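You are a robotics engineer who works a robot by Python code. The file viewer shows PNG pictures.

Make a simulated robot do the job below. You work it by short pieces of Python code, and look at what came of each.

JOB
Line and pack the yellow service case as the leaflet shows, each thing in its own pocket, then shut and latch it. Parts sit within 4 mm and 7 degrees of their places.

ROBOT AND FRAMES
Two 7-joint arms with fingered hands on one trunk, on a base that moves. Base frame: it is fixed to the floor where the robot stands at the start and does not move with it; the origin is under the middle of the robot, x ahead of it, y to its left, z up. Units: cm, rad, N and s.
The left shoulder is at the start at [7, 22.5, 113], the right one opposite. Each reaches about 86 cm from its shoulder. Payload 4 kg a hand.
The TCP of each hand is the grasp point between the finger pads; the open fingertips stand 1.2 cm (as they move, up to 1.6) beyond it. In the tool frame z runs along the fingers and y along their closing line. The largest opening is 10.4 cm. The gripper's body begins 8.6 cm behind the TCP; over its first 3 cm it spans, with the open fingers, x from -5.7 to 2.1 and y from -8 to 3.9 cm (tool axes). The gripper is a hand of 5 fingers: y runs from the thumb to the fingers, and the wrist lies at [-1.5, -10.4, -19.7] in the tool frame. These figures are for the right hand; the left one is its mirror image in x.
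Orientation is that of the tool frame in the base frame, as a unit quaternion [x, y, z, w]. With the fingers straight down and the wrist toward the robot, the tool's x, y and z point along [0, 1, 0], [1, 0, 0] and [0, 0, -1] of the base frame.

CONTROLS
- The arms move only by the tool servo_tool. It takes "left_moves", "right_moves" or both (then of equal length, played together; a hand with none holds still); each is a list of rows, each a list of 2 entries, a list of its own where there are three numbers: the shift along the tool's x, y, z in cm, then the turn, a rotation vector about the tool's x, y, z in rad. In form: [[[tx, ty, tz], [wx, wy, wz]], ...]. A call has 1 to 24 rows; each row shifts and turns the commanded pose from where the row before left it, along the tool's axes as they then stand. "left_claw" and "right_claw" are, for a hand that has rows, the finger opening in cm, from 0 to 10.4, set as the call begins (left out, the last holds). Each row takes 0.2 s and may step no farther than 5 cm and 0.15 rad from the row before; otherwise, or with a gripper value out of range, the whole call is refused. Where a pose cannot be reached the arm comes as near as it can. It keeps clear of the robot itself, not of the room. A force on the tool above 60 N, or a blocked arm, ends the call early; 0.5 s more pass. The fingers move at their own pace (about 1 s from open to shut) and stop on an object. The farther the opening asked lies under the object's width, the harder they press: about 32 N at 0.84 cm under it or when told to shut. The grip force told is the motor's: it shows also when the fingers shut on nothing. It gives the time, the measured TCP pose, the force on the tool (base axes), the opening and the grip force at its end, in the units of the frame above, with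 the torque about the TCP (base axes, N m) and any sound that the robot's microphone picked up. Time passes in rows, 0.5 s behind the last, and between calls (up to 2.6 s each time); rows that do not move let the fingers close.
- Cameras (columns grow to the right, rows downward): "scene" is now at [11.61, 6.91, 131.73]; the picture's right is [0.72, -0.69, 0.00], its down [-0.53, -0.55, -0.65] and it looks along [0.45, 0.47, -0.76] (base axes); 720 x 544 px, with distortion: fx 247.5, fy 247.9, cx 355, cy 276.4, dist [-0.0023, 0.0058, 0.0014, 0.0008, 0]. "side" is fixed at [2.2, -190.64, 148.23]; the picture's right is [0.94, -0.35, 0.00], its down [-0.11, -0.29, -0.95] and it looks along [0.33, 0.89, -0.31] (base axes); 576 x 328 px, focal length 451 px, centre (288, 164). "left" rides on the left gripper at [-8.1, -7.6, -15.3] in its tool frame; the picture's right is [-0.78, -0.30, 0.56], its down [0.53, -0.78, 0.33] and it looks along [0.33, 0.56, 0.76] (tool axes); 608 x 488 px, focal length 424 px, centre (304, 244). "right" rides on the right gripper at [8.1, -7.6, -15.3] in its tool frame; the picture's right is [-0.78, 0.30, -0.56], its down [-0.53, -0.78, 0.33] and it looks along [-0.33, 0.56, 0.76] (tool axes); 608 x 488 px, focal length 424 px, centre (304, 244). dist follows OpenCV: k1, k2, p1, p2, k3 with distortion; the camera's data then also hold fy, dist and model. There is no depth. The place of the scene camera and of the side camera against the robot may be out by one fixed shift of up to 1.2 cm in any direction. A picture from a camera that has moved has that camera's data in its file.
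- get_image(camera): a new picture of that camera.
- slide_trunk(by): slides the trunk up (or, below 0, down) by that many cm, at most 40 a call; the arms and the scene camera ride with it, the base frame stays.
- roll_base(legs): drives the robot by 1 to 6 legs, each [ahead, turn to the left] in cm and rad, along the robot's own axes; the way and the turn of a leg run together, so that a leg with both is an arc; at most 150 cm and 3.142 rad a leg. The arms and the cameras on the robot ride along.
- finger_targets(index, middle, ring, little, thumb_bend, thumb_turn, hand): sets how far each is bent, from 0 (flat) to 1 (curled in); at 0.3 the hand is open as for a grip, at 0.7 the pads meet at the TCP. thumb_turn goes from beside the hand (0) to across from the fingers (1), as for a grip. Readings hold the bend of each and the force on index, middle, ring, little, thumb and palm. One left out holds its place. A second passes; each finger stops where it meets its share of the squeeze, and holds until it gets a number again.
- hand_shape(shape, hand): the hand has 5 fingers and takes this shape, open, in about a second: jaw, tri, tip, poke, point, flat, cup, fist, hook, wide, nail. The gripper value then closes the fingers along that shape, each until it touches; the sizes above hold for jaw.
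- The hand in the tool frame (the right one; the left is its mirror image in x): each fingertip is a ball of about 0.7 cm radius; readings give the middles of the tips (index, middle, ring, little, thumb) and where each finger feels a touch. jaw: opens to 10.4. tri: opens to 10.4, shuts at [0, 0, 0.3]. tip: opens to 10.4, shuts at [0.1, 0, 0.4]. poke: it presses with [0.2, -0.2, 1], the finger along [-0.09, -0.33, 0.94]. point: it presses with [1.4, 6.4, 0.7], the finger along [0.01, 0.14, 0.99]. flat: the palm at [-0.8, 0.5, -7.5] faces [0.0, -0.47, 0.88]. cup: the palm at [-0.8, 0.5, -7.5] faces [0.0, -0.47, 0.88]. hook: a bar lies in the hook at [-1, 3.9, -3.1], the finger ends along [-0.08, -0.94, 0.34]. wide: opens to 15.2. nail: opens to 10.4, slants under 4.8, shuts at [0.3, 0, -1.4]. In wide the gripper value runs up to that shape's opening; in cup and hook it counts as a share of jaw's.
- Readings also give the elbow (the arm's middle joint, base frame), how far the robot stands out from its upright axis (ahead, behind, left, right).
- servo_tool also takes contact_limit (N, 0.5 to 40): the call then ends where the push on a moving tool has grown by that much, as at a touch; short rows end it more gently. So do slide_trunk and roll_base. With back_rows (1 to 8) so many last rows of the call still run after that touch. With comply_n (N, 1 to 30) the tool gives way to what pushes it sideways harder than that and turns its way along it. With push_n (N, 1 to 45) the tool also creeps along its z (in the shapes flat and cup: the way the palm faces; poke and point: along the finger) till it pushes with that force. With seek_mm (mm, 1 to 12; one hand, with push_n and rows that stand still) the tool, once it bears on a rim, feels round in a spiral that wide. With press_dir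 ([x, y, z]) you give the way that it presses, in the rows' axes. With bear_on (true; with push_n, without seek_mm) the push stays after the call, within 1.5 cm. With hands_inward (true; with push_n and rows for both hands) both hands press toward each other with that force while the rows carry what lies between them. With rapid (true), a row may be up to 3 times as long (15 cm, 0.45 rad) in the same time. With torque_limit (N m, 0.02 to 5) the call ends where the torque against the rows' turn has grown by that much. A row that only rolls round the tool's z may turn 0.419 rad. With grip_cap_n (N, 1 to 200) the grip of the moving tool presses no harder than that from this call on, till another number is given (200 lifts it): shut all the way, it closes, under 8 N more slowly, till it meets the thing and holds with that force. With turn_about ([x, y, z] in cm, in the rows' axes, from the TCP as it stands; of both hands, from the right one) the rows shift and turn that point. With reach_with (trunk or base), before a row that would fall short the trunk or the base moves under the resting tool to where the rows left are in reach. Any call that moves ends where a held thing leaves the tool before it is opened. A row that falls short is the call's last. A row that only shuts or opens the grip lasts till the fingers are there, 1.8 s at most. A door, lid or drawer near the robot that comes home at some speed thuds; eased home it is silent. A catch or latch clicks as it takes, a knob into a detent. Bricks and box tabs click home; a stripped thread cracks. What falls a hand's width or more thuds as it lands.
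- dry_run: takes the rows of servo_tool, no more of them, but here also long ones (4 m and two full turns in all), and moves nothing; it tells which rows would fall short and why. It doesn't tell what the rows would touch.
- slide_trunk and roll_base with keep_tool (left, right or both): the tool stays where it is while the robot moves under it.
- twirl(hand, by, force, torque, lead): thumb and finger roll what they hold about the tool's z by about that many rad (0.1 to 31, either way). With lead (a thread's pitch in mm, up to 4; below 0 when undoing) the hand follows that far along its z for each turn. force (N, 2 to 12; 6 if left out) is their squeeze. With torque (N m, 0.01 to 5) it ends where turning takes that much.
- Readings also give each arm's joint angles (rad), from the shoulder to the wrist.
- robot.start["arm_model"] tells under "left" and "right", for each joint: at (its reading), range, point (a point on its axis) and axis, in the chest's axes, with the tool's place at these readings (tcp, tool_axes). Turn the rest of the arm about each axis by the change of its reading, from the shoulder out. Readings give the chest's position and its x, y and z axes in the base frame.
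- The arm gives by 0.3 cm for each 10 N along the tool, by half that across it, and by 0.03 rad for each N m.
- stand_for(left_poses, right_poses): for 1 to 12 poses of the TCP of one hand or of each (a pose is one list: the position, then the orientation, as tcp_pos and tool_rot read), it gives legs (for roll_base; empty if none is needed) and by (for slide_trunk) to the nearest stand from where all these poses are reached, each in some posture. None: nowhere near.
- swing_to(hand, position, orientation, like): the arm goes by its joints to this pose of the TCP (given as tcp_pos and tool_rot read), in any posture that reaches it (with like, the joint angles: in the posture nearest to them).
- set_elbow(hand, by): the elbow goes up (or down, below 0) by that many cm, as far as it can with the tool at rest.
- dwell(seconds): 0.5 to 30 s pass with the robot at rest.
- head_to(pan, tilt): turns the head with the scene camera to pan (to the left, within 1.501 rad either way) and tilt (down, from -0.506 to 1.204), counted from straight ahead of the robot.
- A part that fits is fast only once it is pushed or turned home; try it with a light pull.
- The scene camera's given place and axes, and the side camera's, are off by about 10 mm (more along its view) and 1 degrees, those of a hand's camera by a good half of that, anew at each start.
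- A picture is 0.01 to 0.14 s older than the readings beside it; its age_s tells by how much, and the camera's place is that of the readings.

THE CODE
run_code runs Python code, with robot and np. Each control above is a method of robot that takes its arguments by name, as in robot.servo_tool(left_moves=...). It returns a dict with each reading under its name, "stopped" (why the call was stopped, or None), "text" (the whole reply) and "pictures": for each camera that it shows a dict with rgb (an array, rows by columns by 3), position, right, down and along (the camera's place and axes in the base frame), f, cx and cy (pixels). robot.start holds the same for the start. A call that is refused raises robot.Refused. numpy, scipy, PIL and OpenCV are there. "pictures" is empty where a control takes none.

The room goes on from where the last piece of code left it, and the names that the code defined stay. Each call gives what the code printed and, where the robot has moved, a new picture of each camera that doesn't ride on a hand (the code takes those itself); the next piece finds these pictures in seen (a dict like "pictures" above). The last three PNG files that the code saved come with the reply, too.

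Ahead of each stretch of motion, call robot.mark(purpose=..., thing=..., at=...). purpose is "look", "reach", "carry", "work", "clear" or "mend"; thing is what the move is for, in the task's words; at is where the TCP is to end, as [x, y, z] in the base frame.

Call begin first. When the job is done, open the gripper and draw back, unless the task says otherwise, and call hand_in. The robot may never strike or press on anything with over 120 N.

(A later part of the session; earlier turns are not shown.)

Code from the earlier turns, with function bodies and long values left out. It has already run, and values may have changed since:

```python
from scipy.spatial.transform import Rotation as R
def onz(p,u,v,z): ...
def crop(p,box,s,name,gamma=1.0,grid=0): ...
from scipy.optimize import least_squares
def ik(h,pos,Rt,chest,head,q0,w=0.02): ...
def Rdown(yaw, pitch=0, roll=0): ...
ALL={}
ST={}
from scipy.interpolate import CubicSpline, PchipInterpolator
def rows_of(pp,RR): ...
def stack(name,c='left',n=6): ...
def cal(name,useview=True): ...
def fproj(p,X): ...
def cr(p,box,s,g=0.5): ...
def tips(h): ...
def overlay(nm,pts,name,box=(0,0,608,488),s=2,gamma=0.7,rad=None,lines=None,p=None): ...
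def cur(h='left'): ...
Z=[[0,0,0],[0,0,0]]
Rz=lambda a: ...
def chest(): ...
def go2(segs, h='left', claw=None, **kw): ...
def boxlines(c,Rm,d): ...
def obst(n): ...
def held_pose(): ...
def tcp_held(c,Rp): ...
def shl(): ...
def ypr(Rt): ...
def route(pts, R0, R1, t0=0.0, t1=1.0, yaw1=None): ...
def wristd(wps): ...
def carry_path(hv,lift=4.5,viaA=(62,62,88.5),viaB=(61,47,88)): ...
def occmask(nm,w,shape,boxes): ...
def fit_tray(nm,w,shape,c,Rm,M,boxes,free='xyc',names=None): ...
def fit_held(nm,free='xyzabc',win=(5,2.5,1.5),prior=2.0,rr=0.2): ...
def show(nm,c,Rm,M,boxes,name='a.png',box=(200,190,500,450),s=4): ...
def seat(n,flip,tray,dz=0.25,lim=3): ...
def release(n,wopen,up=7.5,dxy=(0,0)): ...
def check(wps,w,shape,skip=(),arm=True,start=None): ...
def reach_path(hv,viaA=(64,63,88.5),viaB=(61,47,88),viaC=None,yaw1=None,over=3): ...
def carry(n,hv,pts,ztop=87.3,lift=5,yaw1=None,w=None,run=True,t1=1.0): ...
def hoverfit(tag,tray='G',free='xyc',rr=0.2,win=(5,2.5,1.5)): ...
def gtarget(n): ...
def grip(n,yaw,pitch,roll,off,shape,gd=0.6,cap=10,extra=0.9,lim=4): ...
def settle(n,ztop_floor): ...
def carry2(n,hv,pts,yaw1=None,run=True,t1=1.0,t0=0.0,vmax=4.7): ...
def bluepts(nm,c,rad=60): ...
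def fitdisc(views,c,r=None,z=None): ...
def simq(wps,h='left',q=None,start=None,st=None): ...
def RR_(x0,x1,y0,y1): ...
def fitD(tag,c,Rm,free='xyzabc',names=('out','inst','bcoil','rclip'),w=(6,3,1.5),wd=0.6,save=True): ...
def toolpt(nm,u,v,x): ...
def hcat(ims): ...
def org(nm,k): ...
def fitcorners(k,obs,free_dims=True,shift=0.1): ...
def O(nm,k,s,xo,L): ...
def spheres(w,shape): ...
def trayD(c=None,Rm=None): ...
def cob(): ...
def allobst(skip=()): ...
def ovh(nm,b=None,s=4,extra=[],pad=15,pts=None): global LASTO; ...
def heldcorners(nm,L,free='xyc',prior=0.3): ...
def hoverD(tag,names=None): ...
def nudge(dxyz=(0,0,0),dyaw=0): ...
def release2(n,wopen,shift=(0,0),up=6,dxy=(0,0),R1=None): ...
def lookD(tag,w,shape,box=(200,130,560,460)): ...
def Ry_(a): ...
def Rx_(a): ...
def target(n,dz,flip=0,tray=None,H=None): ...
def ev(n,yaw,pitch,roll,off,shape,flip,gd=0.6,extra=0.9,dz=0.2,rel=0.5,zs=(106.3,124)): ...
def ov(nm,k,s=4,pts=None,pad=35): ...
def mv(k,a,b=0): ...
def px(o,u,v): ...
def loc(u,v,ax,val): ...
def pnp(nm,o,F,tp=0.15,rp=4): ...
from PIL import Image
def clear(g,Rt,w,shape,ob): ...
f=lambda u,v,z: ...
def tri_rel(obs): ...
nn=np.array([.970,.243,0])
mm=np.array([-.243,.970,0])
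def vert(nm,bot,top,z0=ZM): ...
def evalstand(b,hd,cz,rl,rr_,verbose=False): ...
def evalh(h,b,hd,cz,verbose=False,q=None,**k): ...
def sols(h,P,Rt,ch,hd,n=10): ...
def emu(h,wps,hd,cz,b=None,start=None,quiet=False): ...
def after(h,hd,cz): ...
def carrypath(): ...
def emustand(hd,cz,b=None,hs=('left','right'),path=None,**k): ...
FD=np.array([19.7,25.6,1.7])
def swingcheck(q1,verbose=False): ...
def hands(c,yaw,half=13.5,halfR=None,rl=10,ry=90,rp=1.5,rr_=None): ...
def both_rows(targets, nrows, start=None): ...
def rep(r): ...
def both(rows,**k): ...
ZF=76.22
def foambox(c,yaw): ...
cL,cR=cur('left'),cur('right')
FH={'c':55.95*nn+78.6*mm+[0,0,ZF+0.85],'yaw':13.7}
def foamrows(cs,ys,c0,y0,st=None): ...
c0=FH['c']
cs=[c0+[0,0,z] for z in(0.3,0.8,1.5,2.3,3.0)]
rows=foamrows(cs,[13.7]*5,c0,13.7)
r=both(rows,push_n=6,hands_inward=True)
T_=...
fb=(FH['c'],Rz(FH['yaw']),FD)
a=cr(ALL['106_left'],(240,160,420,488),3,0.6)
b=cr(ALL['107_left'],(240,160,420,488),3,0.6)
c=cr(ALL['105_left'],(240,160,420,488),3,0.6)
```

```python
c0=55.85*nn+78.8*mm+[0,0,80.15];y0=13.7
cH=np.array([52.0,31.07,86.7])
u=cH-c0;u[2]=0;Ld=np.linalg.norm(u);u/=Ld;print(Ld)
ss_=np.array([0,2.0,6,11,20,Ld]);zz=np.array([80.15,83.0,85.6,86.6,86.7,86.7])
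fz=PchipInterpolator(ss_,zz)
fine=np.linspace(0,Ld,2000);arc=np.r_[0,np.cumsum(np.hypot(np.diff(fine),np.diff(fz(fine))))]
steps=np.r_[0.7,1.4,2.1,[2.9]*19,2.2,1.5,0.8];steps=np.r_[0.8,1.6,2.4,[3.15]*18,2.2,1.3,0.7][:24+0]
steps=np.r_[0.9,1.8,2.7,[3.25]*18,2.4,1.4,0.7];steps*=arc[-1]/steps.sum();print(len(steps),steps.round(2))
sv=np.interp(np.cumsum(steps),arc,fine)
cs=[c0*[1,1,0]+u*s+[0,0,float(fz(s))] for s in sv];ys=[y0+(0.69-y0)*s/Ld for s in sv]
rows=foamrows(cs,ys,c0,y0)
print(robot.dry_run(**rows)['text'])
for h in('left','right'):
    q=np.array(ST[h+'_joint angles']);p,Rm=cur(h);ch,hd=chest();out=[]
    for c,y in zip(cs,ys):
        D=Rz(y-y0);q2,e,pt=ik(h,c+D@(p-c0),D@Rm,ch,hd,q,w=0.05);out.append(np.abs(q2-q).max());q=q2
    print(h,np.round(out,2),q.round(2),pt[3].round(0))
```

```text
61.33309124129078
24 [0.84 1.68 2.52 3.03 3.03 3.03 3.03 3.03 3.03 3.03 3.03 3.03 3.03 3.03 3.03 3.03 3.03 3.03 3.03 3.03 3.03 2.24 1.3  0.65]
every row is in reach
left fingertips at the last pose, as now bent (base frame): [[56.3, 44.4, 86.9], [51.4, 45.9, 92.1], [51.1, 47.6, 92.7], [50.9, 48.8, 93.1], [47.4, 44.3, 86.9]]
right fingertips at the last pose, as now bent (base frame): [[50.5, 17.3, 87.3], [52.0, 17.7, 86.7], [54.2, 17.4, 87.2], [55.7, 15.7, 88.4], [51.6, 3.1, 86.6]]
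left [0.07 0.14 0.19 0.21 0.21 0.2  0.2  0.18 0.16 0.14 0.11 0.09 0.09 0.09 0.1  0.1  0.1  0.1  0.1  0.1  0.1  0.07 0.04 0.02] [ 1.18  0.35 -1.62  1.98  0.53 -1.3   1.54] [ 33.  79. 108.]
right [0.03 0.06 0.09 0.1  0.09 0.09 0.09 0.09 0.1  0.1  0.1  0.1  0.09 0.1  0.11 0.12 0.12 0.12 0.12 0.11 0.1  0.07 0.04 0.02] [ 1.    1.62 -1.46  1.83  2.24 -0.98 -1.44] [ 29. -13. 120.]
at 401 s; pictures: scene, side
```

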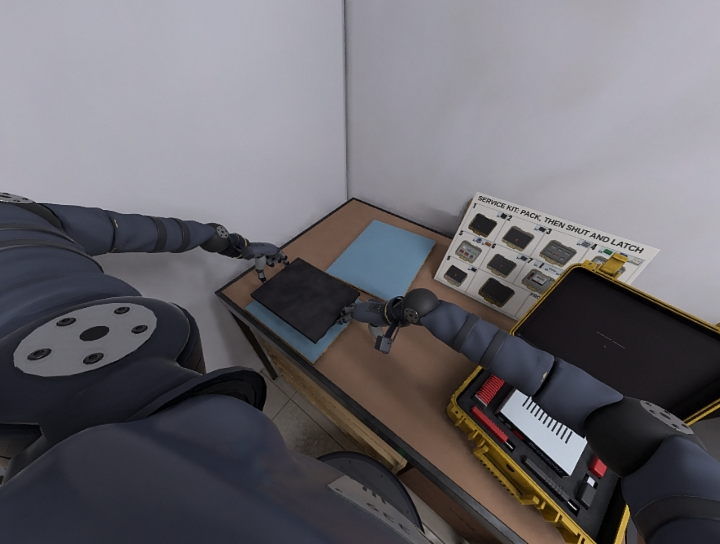

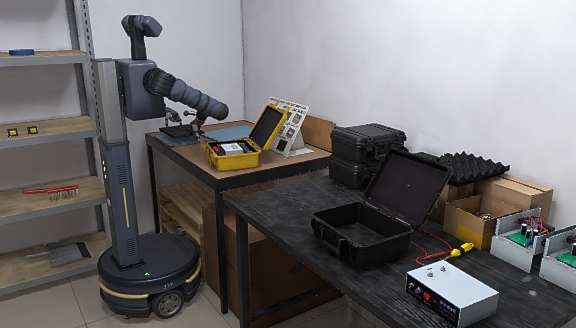

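```python
a1=np.interp(20,fine,arc)
steps=np.r_[0.5,1.0,[1.4]*13,1.1,0.6];steps*=a1/steps.sum()
sv=np.interp(np.cumsum(steps),arc,fine)
cs=[c0*[1,1,0]+u*s+[0,0,float(fz(s))] for s in sv];ys=[y0+(0.69-y0)*s/Ld for s in sv]
rows=foamrows(cs,ys,c0,y0)
cL,cR=cur('left'),cur('right');REL={h:(Rz(-y0)@(cur(h)[0]-c0),Rz(-y0)@cur(h)[1]) for h in('left','right')}
robot.mark(purpose="carry",thing='top foam',at=(cH+Rz(0.69)@REL['left'][0]).tolist())
r=both(rows,push_n=6.5,hands_inward=True)
def status(c,y):
    for h in('left','right'):
        p,Rm=cur(h);print(h,'dev',Rz(-y)@(p-c)-REL[h][0],np.degrees(R.from_matrix(Rz(-y)@Rm@REL[h][1].T).as_rotvec()),'touch',r.get(h+'_touch'),'tips',np.array(r[h+'_fingertips'])[[0,4] if h=='left' else [1]].tolist())
status(cs[-1],ys[-1]);c1,y1=cs[-1],ys[-1]
stack('108','right');stack('108','left')
a=cr(ALL['106_left'],(240,160,420,488),2,0.6);b=cr(ALL['108_left'],(240,160,420,488),2,0.6)
c=cr(ALL['106_right'],(160,40,420,260),3,0.6);d=cr(ALL['108_right'],(160,40,420,260),3,0.6)
Image.fromarray(hcat([a,b])).save('a.png');Image.fromarray(hcat([c,d])).save('b.png')
```

```text
t 403.8 stop stopped in row 10 (left hand): the held thing left the tool; the commanded pose is now the measured one
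  left [34.51, 96.0, 86.44] F [-0.6, -0.3, 0.0] ff [0.0, 0.0, 0.0, 0.1, 0.0, 0.0] elb [-3.86, 92.83, 120.51]
  right [40.88, 60.83, 86.21] F [0.2, 0.4, 0.1] ff [0.1, 0.1, 0.0, 0.0, 0.0, 0.0] elb [49.9, 19.57, 106.34]
left dev [-1.95 12.43 -0.53] [-0.23 -0.02  2.33] touch None tips [[0.07, 4.72, 0.34], [-0.06, -4.85, 0.24]]
right dev [-0.58 11.41 -0.57] [ 0.14 -0.11  2.51] touch None tips [[-1.02, 7.68, 0.01]]
at 404 s; pictures: scene, side, a.png, b.png
```

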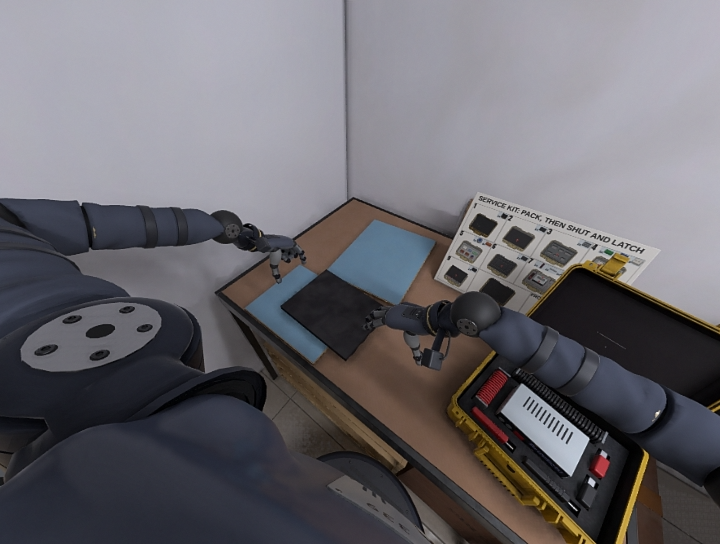

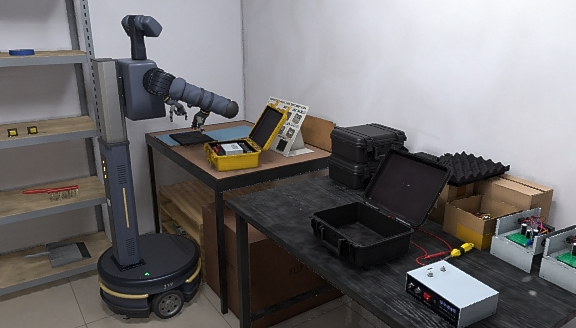

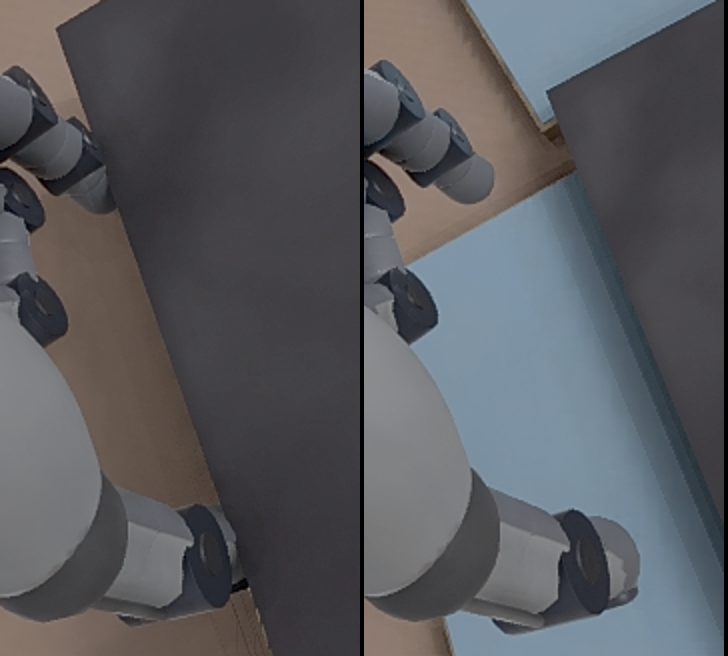

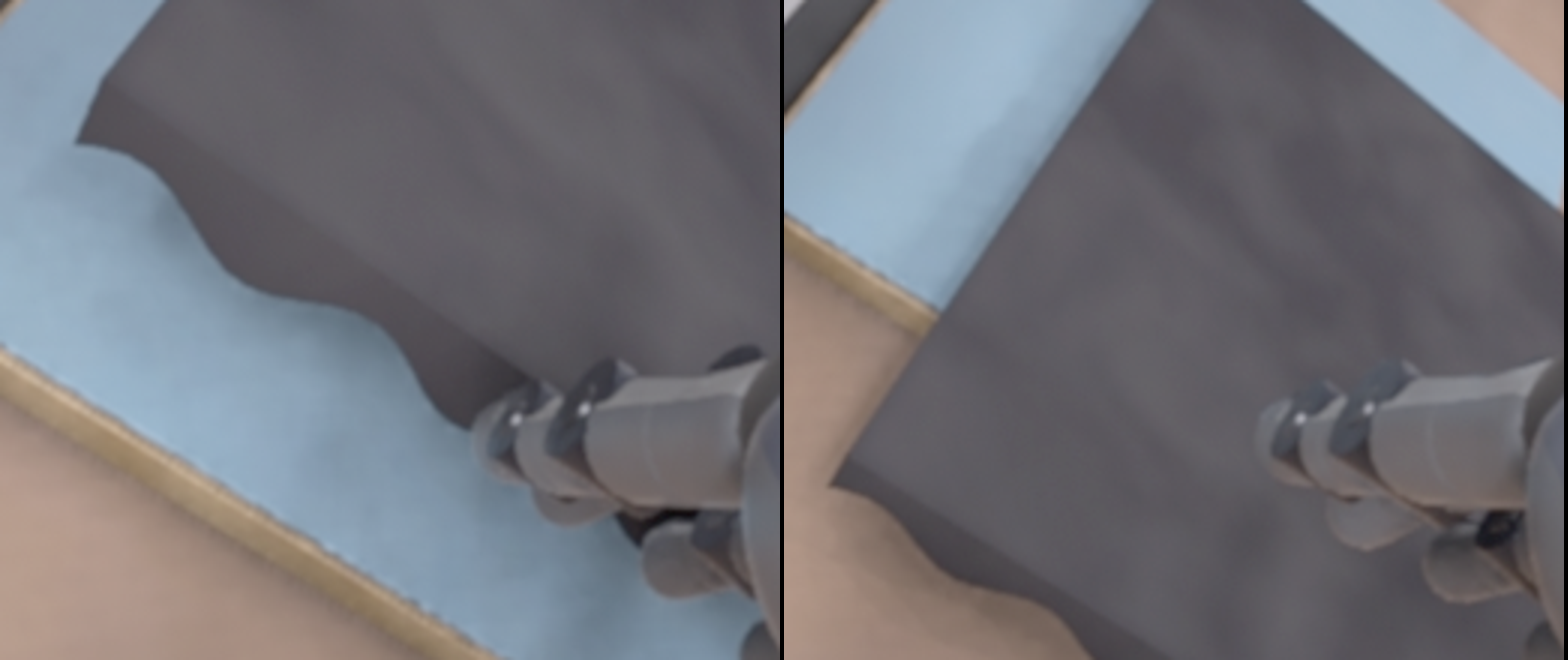

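```python
print(r['text'][-900:])
stack('108','scene')
crop(ALL['108_scene'],(230,240,420,390),7,'a.png',0.6,grid=10)
crop(ALL['108_right'],(0,0,608,488),2,'b.png',0.6,grid=20)
crop(ALL['108_left'],(0,0,608,488),2,'c.png',0.6,grid=20)
```

```text
idth: 12.78
right_finger_force: 0.0
right_shape: fingers
right_bend: [0.18, 0.19, 0.19, 0.3, 0.18, 0.98]
right_finger forces: [0.1, 0.1, 0.0, 0.0, 0.0, 0.0]
right_fingertips: [[0.77, 7.43, -0.55], [-1.02, 7.68, 0.01], [-3.01, 7.49, -0.59], [-4.29, 5.83, -2.06], [-0.08, -6.82, -0.14]]
right_joint angles: [1.129, 0.274, -1.522, 1.761, 1.237, -0.909, -0.038]
right_elbow: [49.9, 19.57, 106.34]
left joints allow a turn about the tool's z of: [0.0, 0.0]
right joints allow a turn about the tool's z of: [2.793, -2.269]
trunk travel left (down, up): [-69.3, 24.7]
robot x, y, heading: [6.9, 38.08, 0.28]
stands out: [48.0, 27.0, 61.1, 34.8]
chest position: [6.84, 38.43, 119.76]
chest axes: [[0.9615, 0.2747, -0.0003], [-0.2747, 0.9615, -0.0016], [-0.0002, 0.0017, 1.0]]
head pan, tilt: [0.6, 0.848]
stopped in row 10 (left hand): the held thing left the tool; the commanded pose is now the measured one
at 404 s; pictures: a.png, b.png, c.png
```

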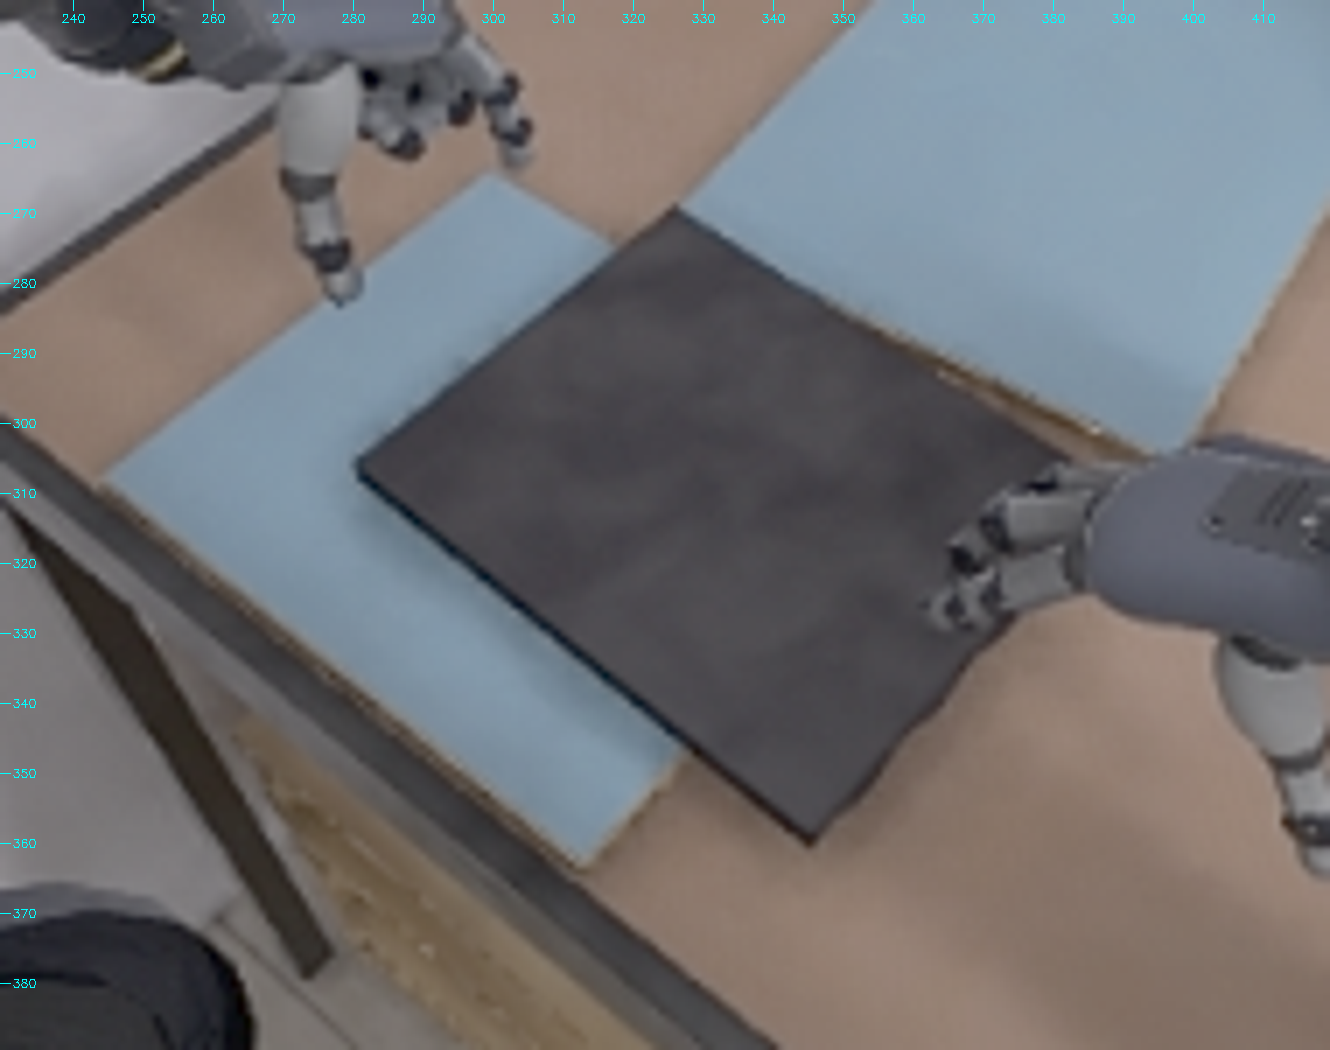

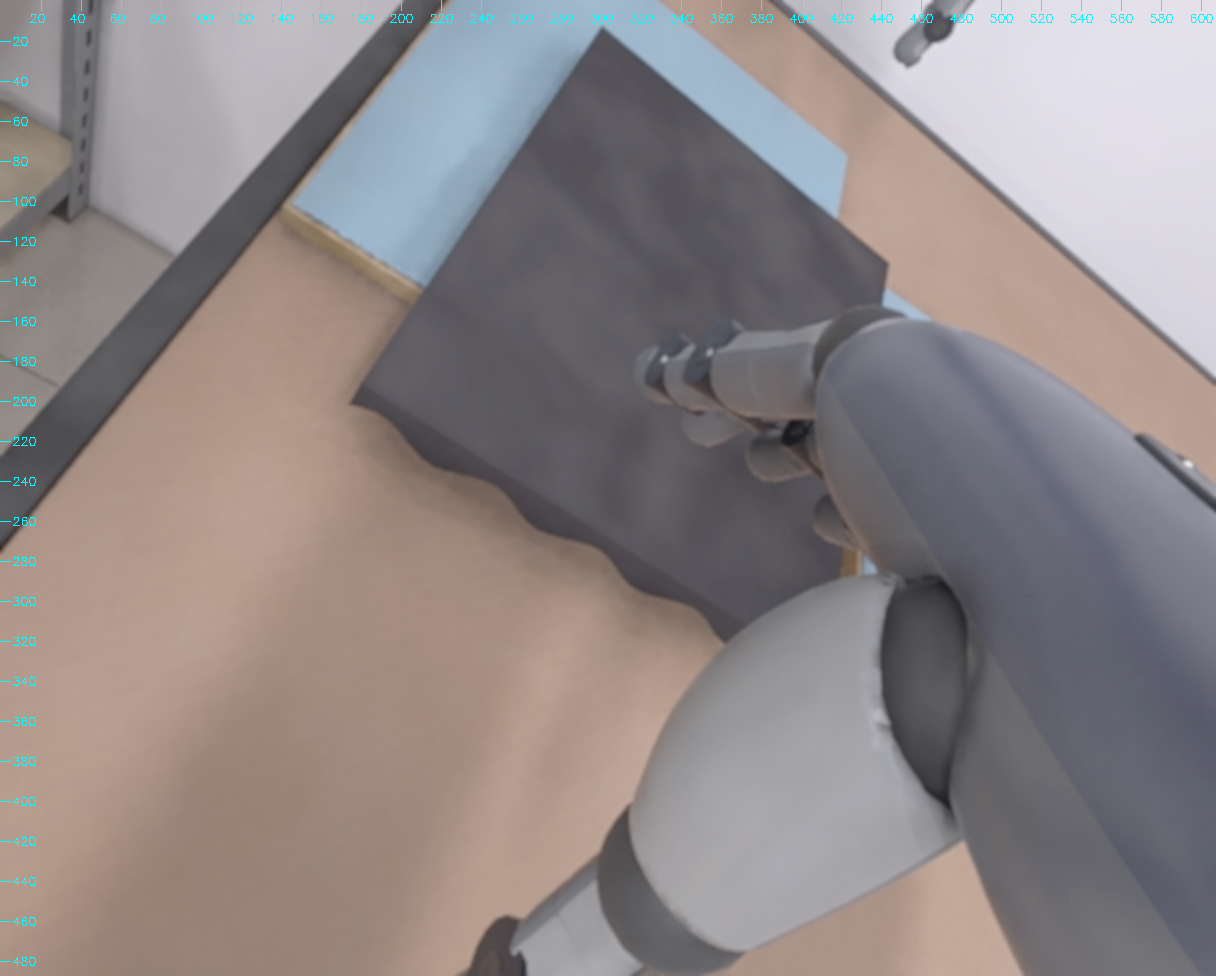

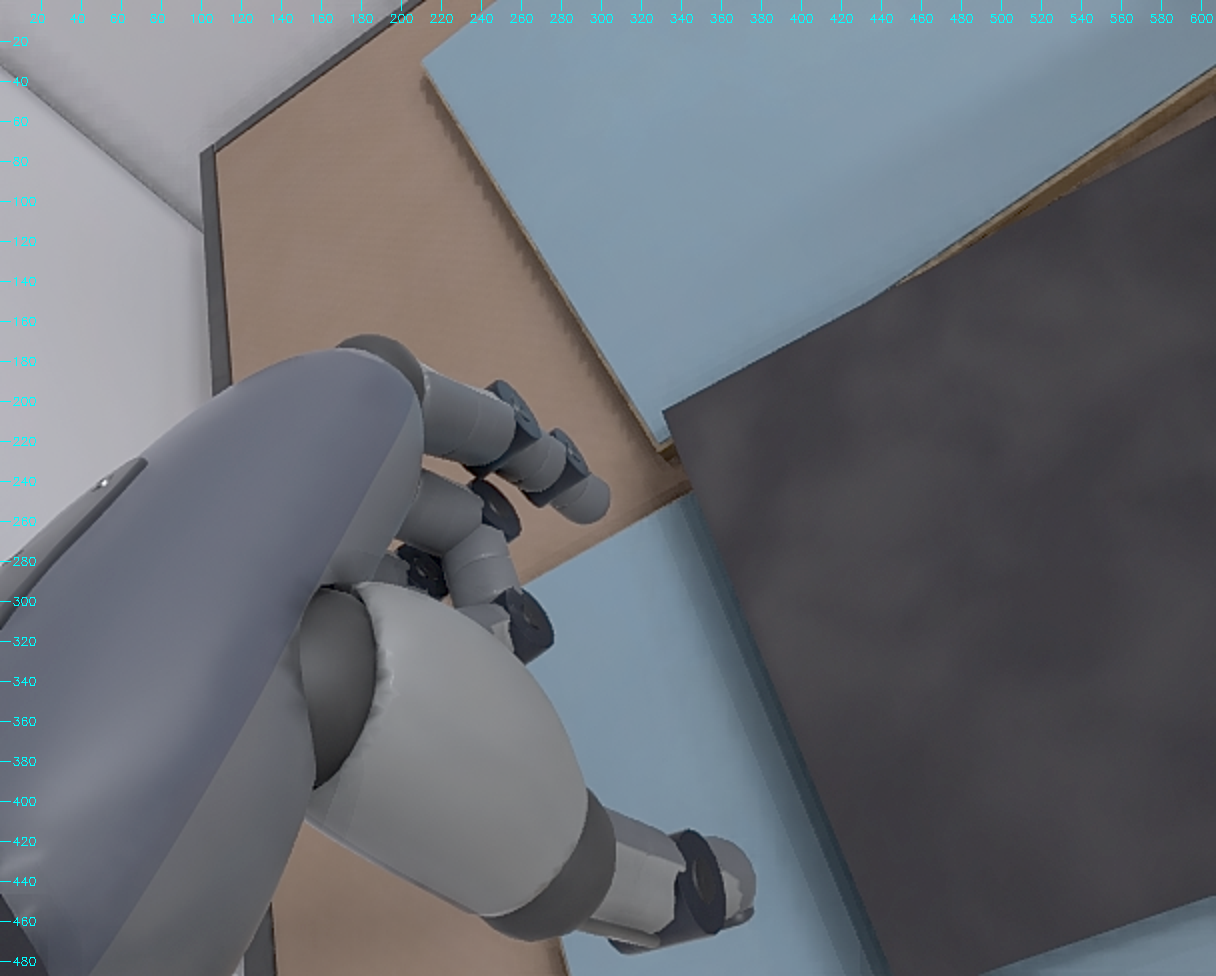

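```python
print(r['text'][:1100])
obsF=[('108_right',(-1,1),300.5,14.5),('108_right',(1,1),443.5,131),('108_right',(-1,-1),181,192),('108_left',(1,1),331.5,205),('108_scene',(-1,1),280.5,305.3),('108_scene',(1,1),326,268.8),('108_scene',(-1,-1),345.2,358.3)]
def fitfoam(obs,x0,free_tilt=False,pr=None):
    def f(x):
        Rm=Rz(x[3])@R.from_euler('xy',x[4:6],degrees=True).as_matrix()
        o=[(fproj(cal(nm),x[:3]+Rm@np.array([s[0]*x[6]/2,s[1]*x[7]/2,0]))[0]-[u,v])*(0.6 if 'scene' in nm else 1) for nm,s,u,v in obs]
        return np.r_[np.concatenate(o),x[4:6]*(0.5 if free_tilt else 100),(x[6:8]-[19.7,25.6])*3,(x[2]-x0[2])*(pr or 3)]
    s=least_squares(f,np.array(x0,float));print(s.x.round(2),'n,m',(s.x[:3]@nn).round(2),(s.x[:3]@mm).round(2),'res',s.fun[:2*len(obs)].round(1));return s.x
xF=fitfoam(obsF,[39,82,77.9,12,0,0,19.7,25.6],True)
for nm in('108_right','108_left','108_scene'): print(nm,[ (s,onz(cal(nm),u,v,77.92).round(2)) for k,s,u,v in obsF if k==nm])
```

```text
time_s: 403.8
left_tcp_pos: [34.51, 96.0, 86.44]
left_tool_rot: [0.624, 0.777, -0.052, 0.07]
left_contact_force: [-0.6, -0.3, 0.0]
left_ft_torque: [0.02, 0.02, -0.01]
left_gripper_width: 8.06
left_finger_force: 0.1
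left_shape: tip
left_bend: [0.39, 0.93, 0.95, 0.96, 0.39, 0.99]
left_finger forces: [0.0, 0.0, 0.0, 0.1, 0.0, 0.0]
left_fingertips: [[0.07, 4.72, 0.34], [0.9, -0.32, -4.71], [2.45, -0.71, -5.48], [3.65, -0.82, -6.22], [-0.06, -4.85, 0.24]]
left_joint angles: [1.182, 1.698, -1.679, 1.834, 1.677, -0.421, 0.003]
left_elbow: [-3.86, 92.83, 120.51]
right_tcp_pos: [40.88, 60.83, 86.21]
right_tool_rot: [-0.106, 0.994, 0.009, -0.039]
right_contact_force: [0.2, 0.4, 0.1]
right_ft_torque: [-0.01, -0.04, -0.01]
right_gripper_width: 12.78
right_finger_force: 0.0
right_shape: fingers
right_bend: [0.18, 0.19, 0.19, 0.3, 0.18, 0.98]
right_finger forces: [0.1, 0.1, 0.0, 0.0, 0.0, 0.0]
right_fingertips: [[0.77, 7.43, -0.55], [-1.02, 7.68, 0.01], [-3.01, 7.49, -0.59], [-4.29, 5.83, -2.06], [-0.08, -6.82, -0.14]]
right_joint angles: [1.129, 0.274, -1.522, 1.761, 1.237, -0.909, -0.038]
right_
[39.59 82.41 77.9  11.07  0.22 -0.42 19.68 25.66] n,m 58.42 70.32 res [ 0.1 -0.   0.8  0.2  0.2 -0.   0.3  0.4 -0.3  0.6 -0.1  0.4 -0.2  0.8]
108_right [((-1, 1), array([27.48, 93.02, 77.92])), ((1, 1), array([46.73, 96.99, 77.92])), ((-1, -1), array([32.41, 67.82, 77.92]))]
108_left [((1, 1), array([46.9 , 96.94, 77.92]))]
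108_scene [((-1, 1), array([27.76, 93.3 , 77.92])), ((1, 1), array([47.03, 97.17, 77.92])), ((-1, -1), array([32.64, 68.12, 77.92]))]
at 404 s; pictures: none, as the robot has not moved
```

```python
stack('108','side')
for nm,u,v in(('108_right',40,108),('103_right',22,117)):
    X=onz(cal(nm),u,v,0);print(nm,X.round(1),X@nn,X@mm)
# planned hand poses near the stop
for i in range(6,12):
    print(i+1,[ (cs[i]+Rz(ys[i])@REL[h][0]).round(2) for h in('left','right')])
print(cur('left')[0],cur('right')[0],ypr(cur('left')[1]),ypr(cur('right')[1]))
ps=cal('108_side')
pts=[9.6*nn+m*mm+[0,0,z] for m in(69,116) for z in(0,50,100,120,140)]
overlay('108_side',np.array(pts+[np.array(ST['left_elbow'])]),'a.png',box=(0,0,288,328),s=4,gamma=0.8)
print(robot.dry_run(left_moves=[[[0,0,0],[0,0,0.1]]])['text']);print(robot.dry_run(left_moves=[[[0,0,0],[0,0,-0.1]]])['text'])
```

```text
108_right [-18.5 111.3   0. ] 9.074170293162414 112.49475452043761
103_right [-18.4 110.9  -0. ] 9.130724998946256 111.99847367890735
7 [array([34.1 , 96.76, 86.11]), array([40.67, 62.77, 85.78])]
8 [array([34.56, 95.41, 86.49]), array([40.95, 61.39, 86.17])]
9 [array([35.03, 94.05, 86.78]), array([41.24, 59.99, 86.46])]
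10 [array([35.5 , 92.66, 86.93]), array([41.53, 58.57, 86.6 ])]
11 [array([35.98, 91.26, 86.96]), array([41.82, 57.14, 86.64])]
12 [array([36.46, 89.87, 86.98]), array([42.11, 55.71, 86.66])]
[34.51 95.93 86.5 ] [40.9  60.87 86.14] [ 12.47   0.28 -10.09] [102.07   1.52   4.22]
every row is in reach
left fingertips at the last pose, as now bent (base frame): [[39.3, 96.3, 86.3], [33.9, 97.4, 91.1], [33.4, 99.1, 91.6], [33.1, 100.4, 92.1], [29.8, 95.2, 86.2]]
every row is in reach
left fingertips at the last pose, as now bent (base frame): [[39.1, 97.2, 86.1], [33.7, 97.3, 91.1], [32.9, 98.9, 91.6], [32.4, 100.1, 92.1], [30.0, 94.3, 86.4]]
at 404 s; pictures: scene, side, a.png
```

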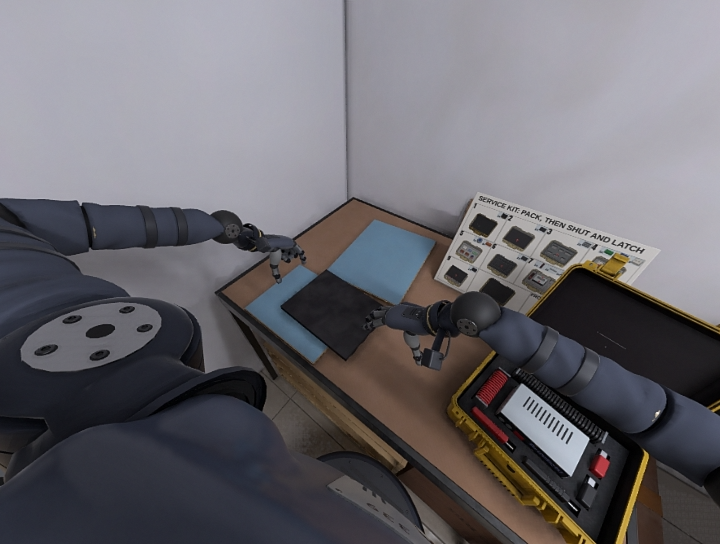

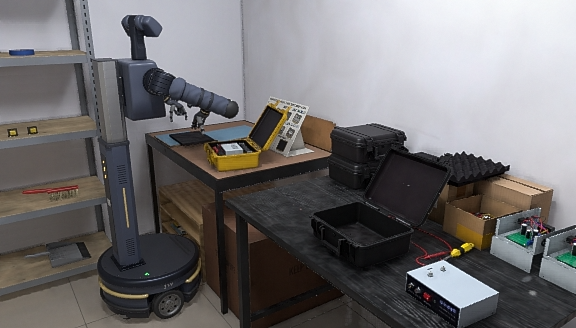

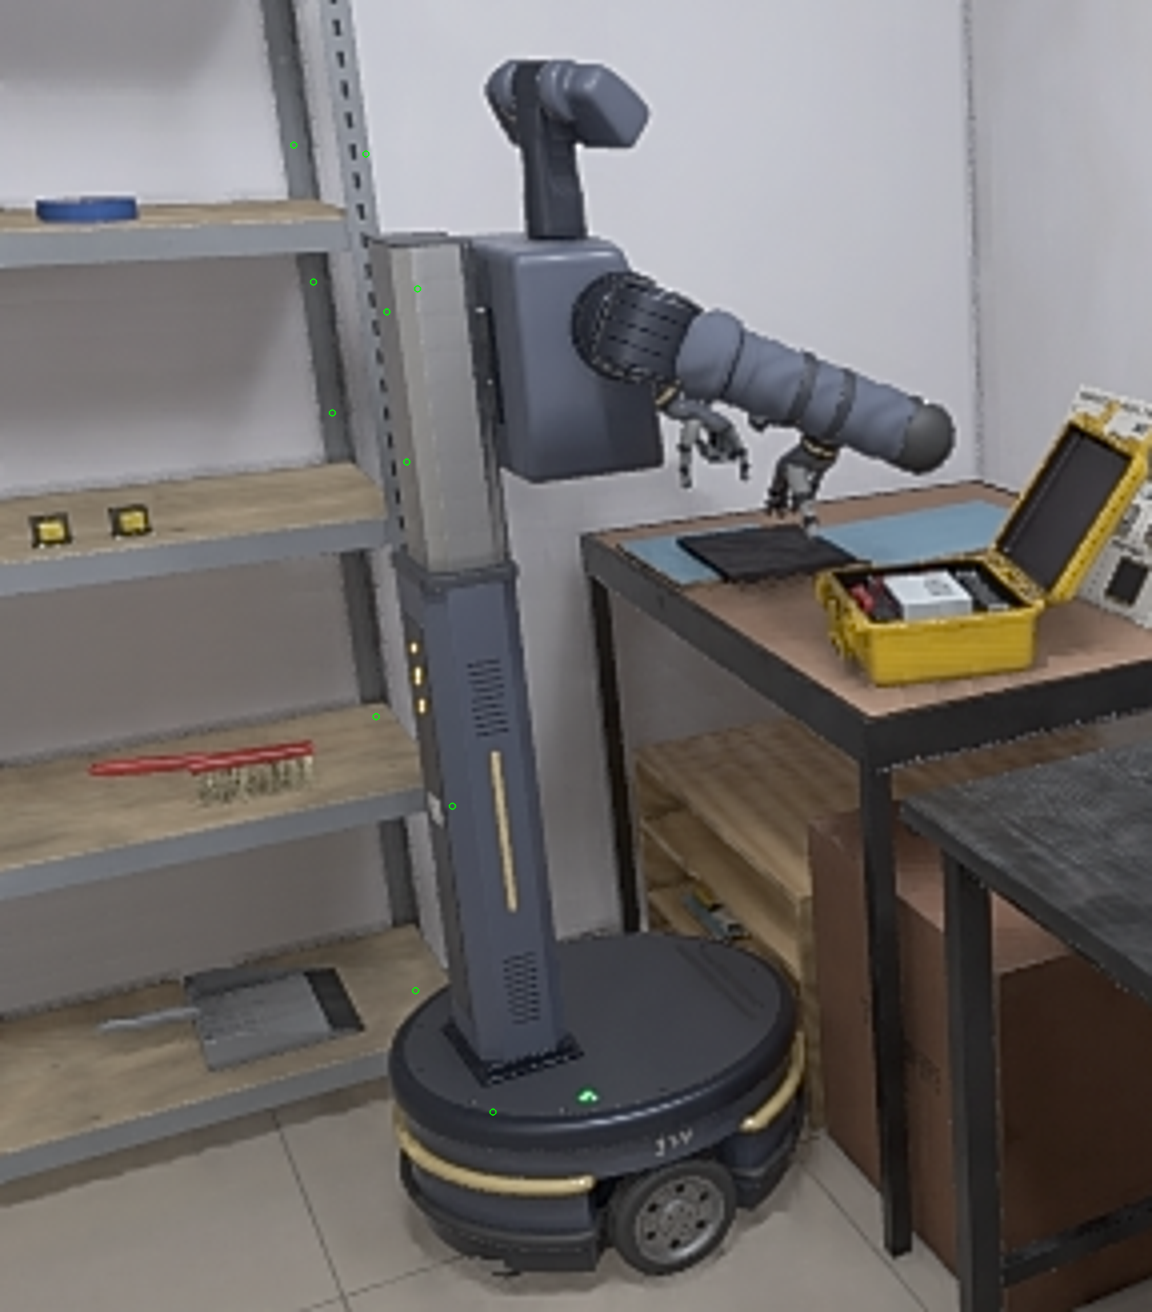

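```python
cF=np.array([39.65,82.42,ZF+0.85]);yF=11.1
p=cal('108_right');Rf=Rz(yF)
for uv in((176,201.5),(212,231.5),(268,264.5),(320,295.5),(362,319.5)): print('ridge',(Rf.T@(onz(p,*uv,ZF)-cF)).round(2))
p=cal('106_right');Rf6=Rz(13.7)
for uv in((242,134),(311,182.5)): print('ridge106',(Rf6.T@(onz(p,*uv,ZF+3.05)-(55.9*nn+78.8*mm))).round(2))
TM=np.array([-1.05,7.75,0.03]);TLm=np.array([0,-0.05,0.3])
def hands2(c,yaw,half=13.5,dx=-1.2,zl=0.18,zr=-0.1):
    Rf=Rz(yaw);out={}
    Rt=Rdown(yaw,0,-10);out['left']=(c+Rf@[dx,half,zl]-Rt@TLm,Rt)
    Rt=Rdown(yaw+90,2,0.5);out['right']=(c+Rf@[dx,-half,zr]-Rt@TM,Rt)
    return out
Hh=hands2(cF,yF,14.1)
print((np.array(ST['right_fingertips'])@Hh['right'][1].T+Hh['right'][0]).round(2))
ch,hd=chest()
for dz in(0,9.5):
  for h in('left','right'):
    q=np.array(ST[h+'_joint angles']);out=[];q6=[]
    for s in np.linspace(0,1,36):
        c=cF*(1-s)+np.array([52,31.07,cF[2]])*s+[0,0,9.3];P,Rt=hands2(c,yF*(1-s)+0.69*s)[h]
        q2,e,pt=ik(h,P,Rt,ch+[0,0,dz],hd,q,w=0.05);out.append(np.abs(q2-q).max());q=q2;q6.append(abs(q[5]))
    print(dz,h,np.max(out[1:]).round(3),min(q6).round(2),q.round(2))
```

```text
ridge [ -9.89 -12.63  -0.85]
ridge [ -6.85 -13.18  -0.85]
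ridge [ -2.28 -13.1   -0.85]
ridge [  2.34 -13.05  -0.85]
ridge [  6.35 -12.92  -0.85]
ridge106 [ -6.51 -12.71  79.27]
ridge106 [ -2.12 -12.81  79.27]
[[39.47 67.67 77.55]
 [41.17 68.28 76.99]
 [43.17 68.46 77.56]
 [44.77 67.03 78.96]
 [43.04 53.87 76.64]]
0 left 0.098 0.45 [ 1.14  0.37 -1.6   2.01  0.51 -1.33  1.52]
0 right 0.07 0.71 [ 1.01  1.68 -1.53  1.9   2.25 -0.87 -1.52]
9.5 left 0.218 0.19 [ 0.84  0.35 -1.53  1.83  0.27 -1.2   1.39]
9.5 right 0.079 0.51 [ 0.81  1.51 -1.56  1.72  2.35 -0.7  -1.74]
at 404 s; pictures: none, as the robot has not moved
```

```python
DXF=-2.2
Hh=hands2(cF,yF,14.05,dx=DXF)
up=8.6
T1={h:(Hh[h][0]+[0,0,up],Hh[h][1]) for h in Hh}
print({h:(T1[h][0]-cur(h)[0]).round(2) for h in T1})
robot.mark(purpose="mend",thing='top foam',at=Hh['left'][0].tolist())
r=both(both_rows([T1],[3]))
r=rep(robot.slide_trunk(by=-up+0.3,contact_limit=3))
def ftips(c,y):
    for h,ix in(('left',[0,4]),('right',[0,1,2,4])): print(h,((tips(h)[ix]-[c[0],c[1],0])@Rz(y)).round(2).tolist(),r.get(h+'_touch'))
ftips(cF,yF)
stack('109','left');stack('109','right');fb=(cF,Rz(yF),FD)
overlay('109_left',tips('left')[[0,4]],'a.png',box=(200,100,608,488),s=3,gamma=0.6,rad=0.7,lines=boxlines(*fb))
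overlay('109_right',tips('right')[:3],'b.png',box=(130,0,520,350),s=3,gamma=0.6,rad=0.7,lines=boxlines(*fb))
```

```text
{'left': array([ 0.32, -0.08, -0.35]), 'right': array([-0.24, -0.46, -0.8 ])}
t 404.8 stop None
  left [34.95, 95.75, 86.11] F [-0.4, -0.1, -0.3] ff [0.0, 0.0, 0.0, 0.1, 0.1, 0.1] elb [-3.07, 93.32, 120.36]
  right [40.62, 60.41, 85.4] F [-1.0, 0.5, -0.4] ff [0.0, 0.0, 0.1, 0.0, 0.1, 0.0] elb [49.8, 19.08, 105.57]
t 410.4 stop None
  left [34.88, 95.85, 77.96] F [1.1, 0.2, 0.1] ff [0.1, 0.0, 0.0, 0.0, 0.0, 0.0] elb [-2.85, 93.33, 112.23]
  right [40.74, 60.53, 77.08] F [-0.7, 0.6, 0.4] ff [0.0, 0.0, 0.1, 0.0, 0.0, 0.0] elb [49.62, 19.12, 97.43]
left [[2.58, 14.01, 77.58], [-6.99, 13.89, 77.65]] None
right [[-3.97, -14.37, 78.15], [-2.19, -14.09, 77.59], [-0.19, -14.29, 78.17], [-3.06, -28.59, 77.19]] None
at 410 s; pictures: scene, side, a.png, b.png
```

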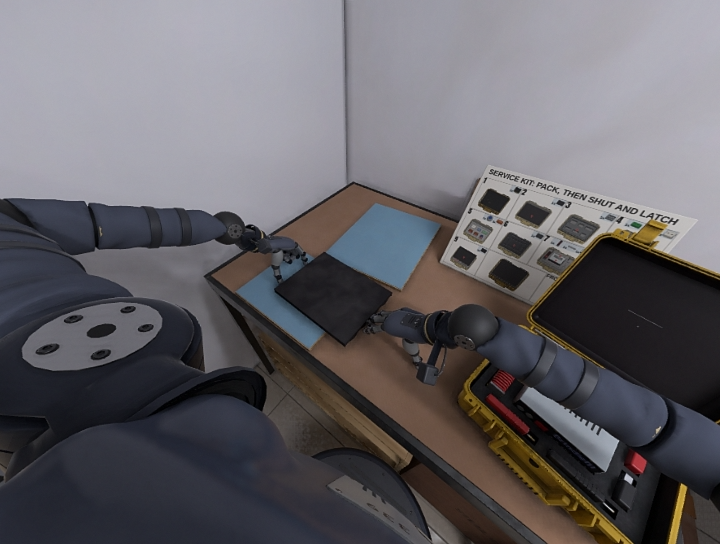

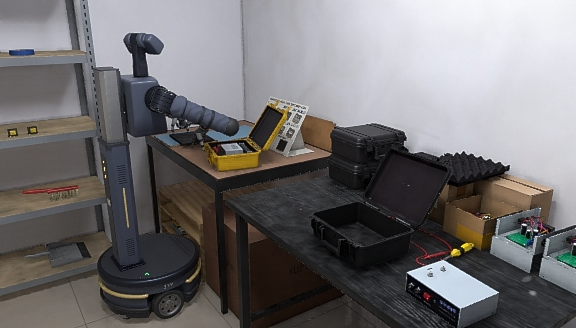

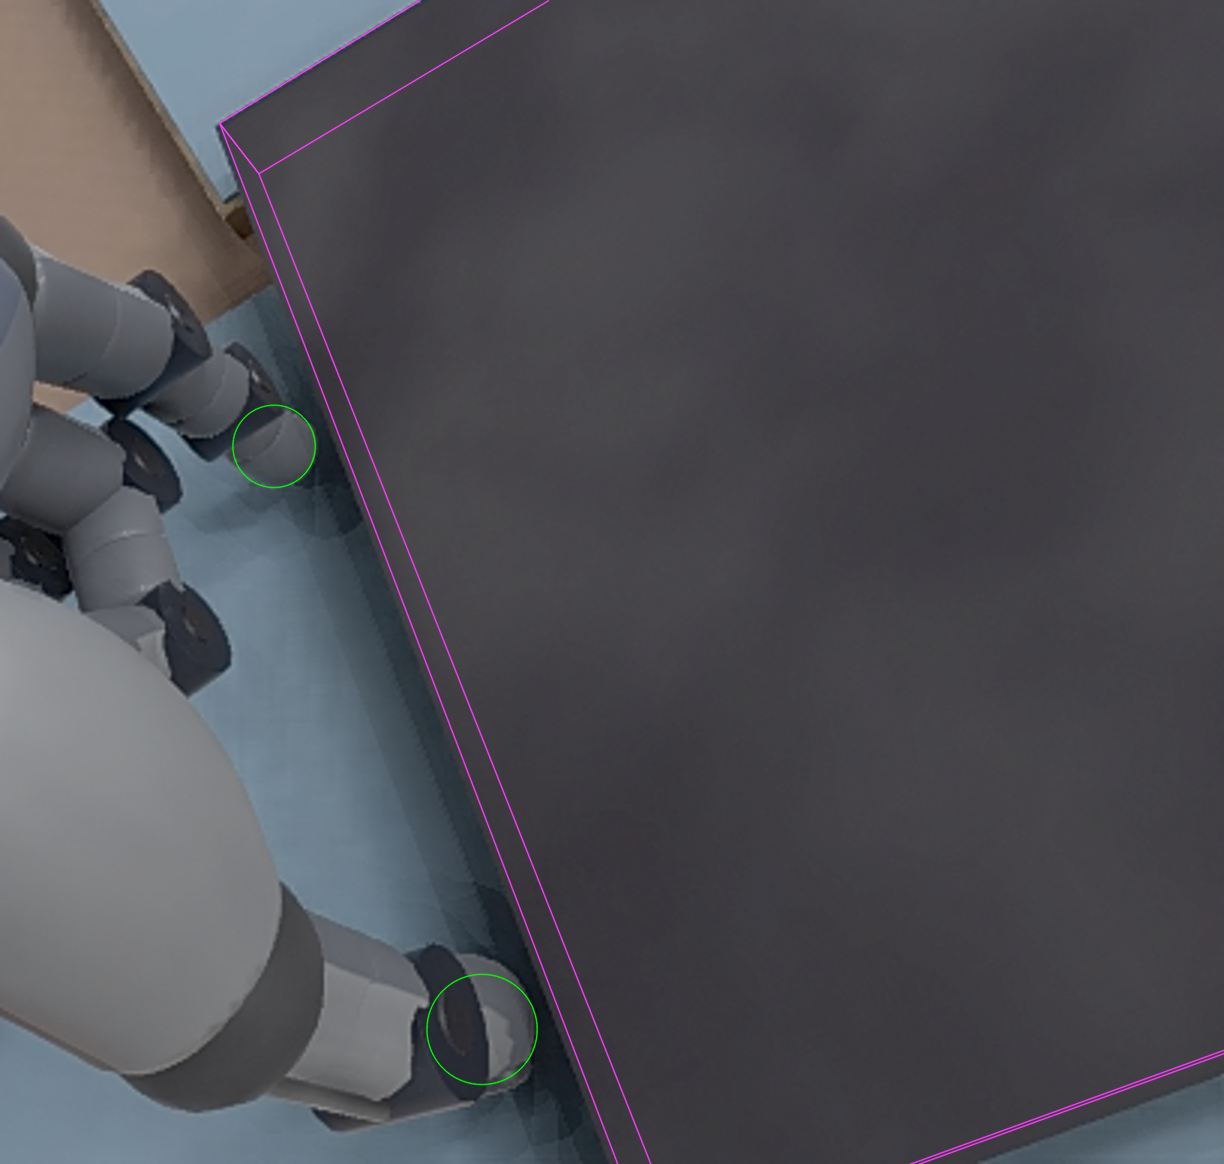

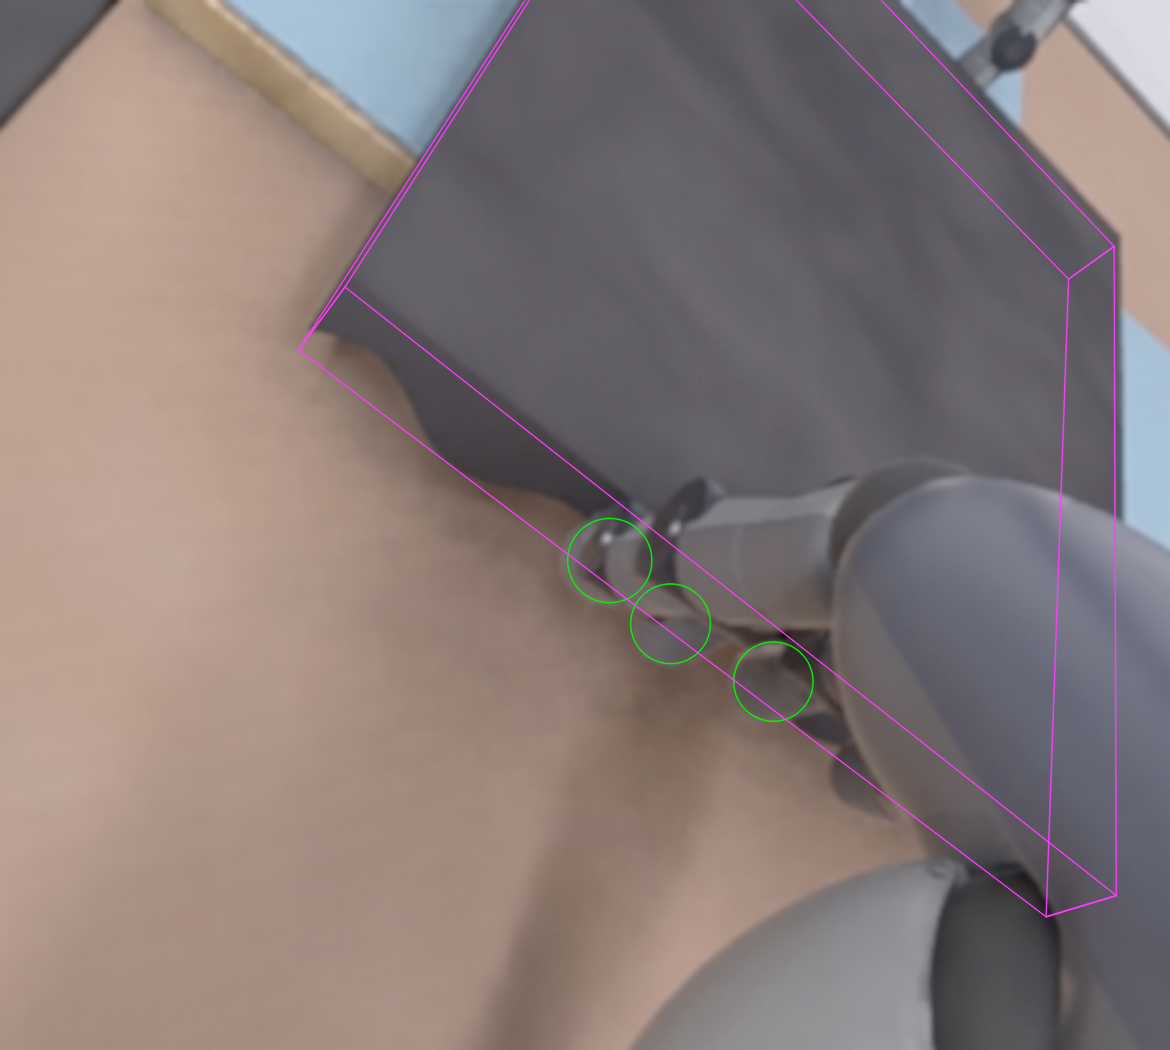

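```python
cL,cR=cur('left'),cur('right');my=Rz(yF)[:,1]
print(cL[0],cR[0])
T0={'left':(cL[0]+[0,0,-0.38]-0.1*my,cL[1]),'right':(cR[0]+[0,0,-0.48]+0.15*my,cR[1])}
T1={'left':(cL[0]+[0,0,-0.42]-0.33*my,cL[1]),'right':(cR[0]+[0,0,-0.5]+0.45*my,cR[1])}
r=both(both_rows([T0,T1],[2,1],start={'left':cL,'right':cR}))
ftips(cF,yF)
robot.mark(purpose="work",thing='top foam',at=T1['left'][0].tolist())
r=rep(robot.servo_tool(left_moves=[Z]*9,right_moves=[Z]*9,push_n=13,hands_inward=True))
print(r['left_mean force'],r['right_mean force'],r['left_fingertips'],r['right_fingertips'],r['left_gripper_width'],r['left_finger_force'])
ftips(cF,yF)
stack('110','left');stack('110','right')
overlay('110_left',tips('left')[[0,4]],'a.png',box=(200,100,608,488),s=3,gamma=0.6,rad=0.7,lines=boxlines(*fb))
overlay('110_right',tips('right')[:3],'b.png',box=(130,0,520,350),s=3,gamma=0.6,rad=0.7,lines=boxlines(*fb))
```

```text
[34.85 95.74 77.9 ] [40.73 60.45 77.31]
t 411.4 stop None
  left [35.14, 95.49, 77.49] F [0.0, 0.1, 0.5] ff [0.0, 0.0, 0.0, 0.1, 0.1, 0.0] elb [-2.98, 93.22, 112.37]
  right [40.6, 60.71, 76.66] F [-0.4, -0.6, 0.2] ff [0.0, 0.0, 0.0, 0.0, 0.0, 0.0] elb [49.44, 19.77, 97.11]
left [[2.75, 13.55, 77.15], [-6.83, 13.42, 77.23]] None
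right [[-3.98, -13.97, 77.34], [-2.19, -13.69, 76.77], [-0.2, -13.89, 77.35], [-3.08, -28.19, 76.38]] None
t 413.7 stop None
  left [35.07, 95.4, 77.48] F [-2.9, 15.6, 1.3] ff [7.8, 0.0, 0.1, 0.0, 6.8, 0.0] elb [-2.77, 93.31, 112.04]
  right [40.76, 61.31, 76.52] F [3.6, -13.7, 1.1] ff [2.7, 10.1, 0.5, 0.0, 0.0, 0.1] elb [49.48, 20.02, 97.32]
[-1.6, 11.07, 0.63] [1.81, -11.64, 1.51] [[0.07, 4.72, 0.34], [0.9, -0.32, -4.71], [2.45, -0.71, -5.48], [3.65, -0.82, -6.22], [-0.06, -4.85, 0.24]] [[0.77, 7.43, -0.55], [-1.08, 7.42, 0.05], [-2.87, 7.38, -0.46], [-4.29, 5.83, -2.06], [-0.08, -6.82, -0.14]] 8.08 0.0
left [[2.58, 13.62, 77.22], [-6.98, 13.44, 77.3]] [[-0.54, 4.7, 0.32], None, None, None, [-0.49, -4.84, 0.38]]
right [[-3.87, -13.49, 77.4], [-2.02, -13.47, 76.78], [-0.23, -13.53, 77.27], [-3.02, -27.71, 76.43]] [[0.46, 8.12, -0.16], [-0.8, 8.03, -0.18], [-2.41, 8.16, -0.14], None, None]
at 414 s; pictures: scene, side, a.png, b.png
```

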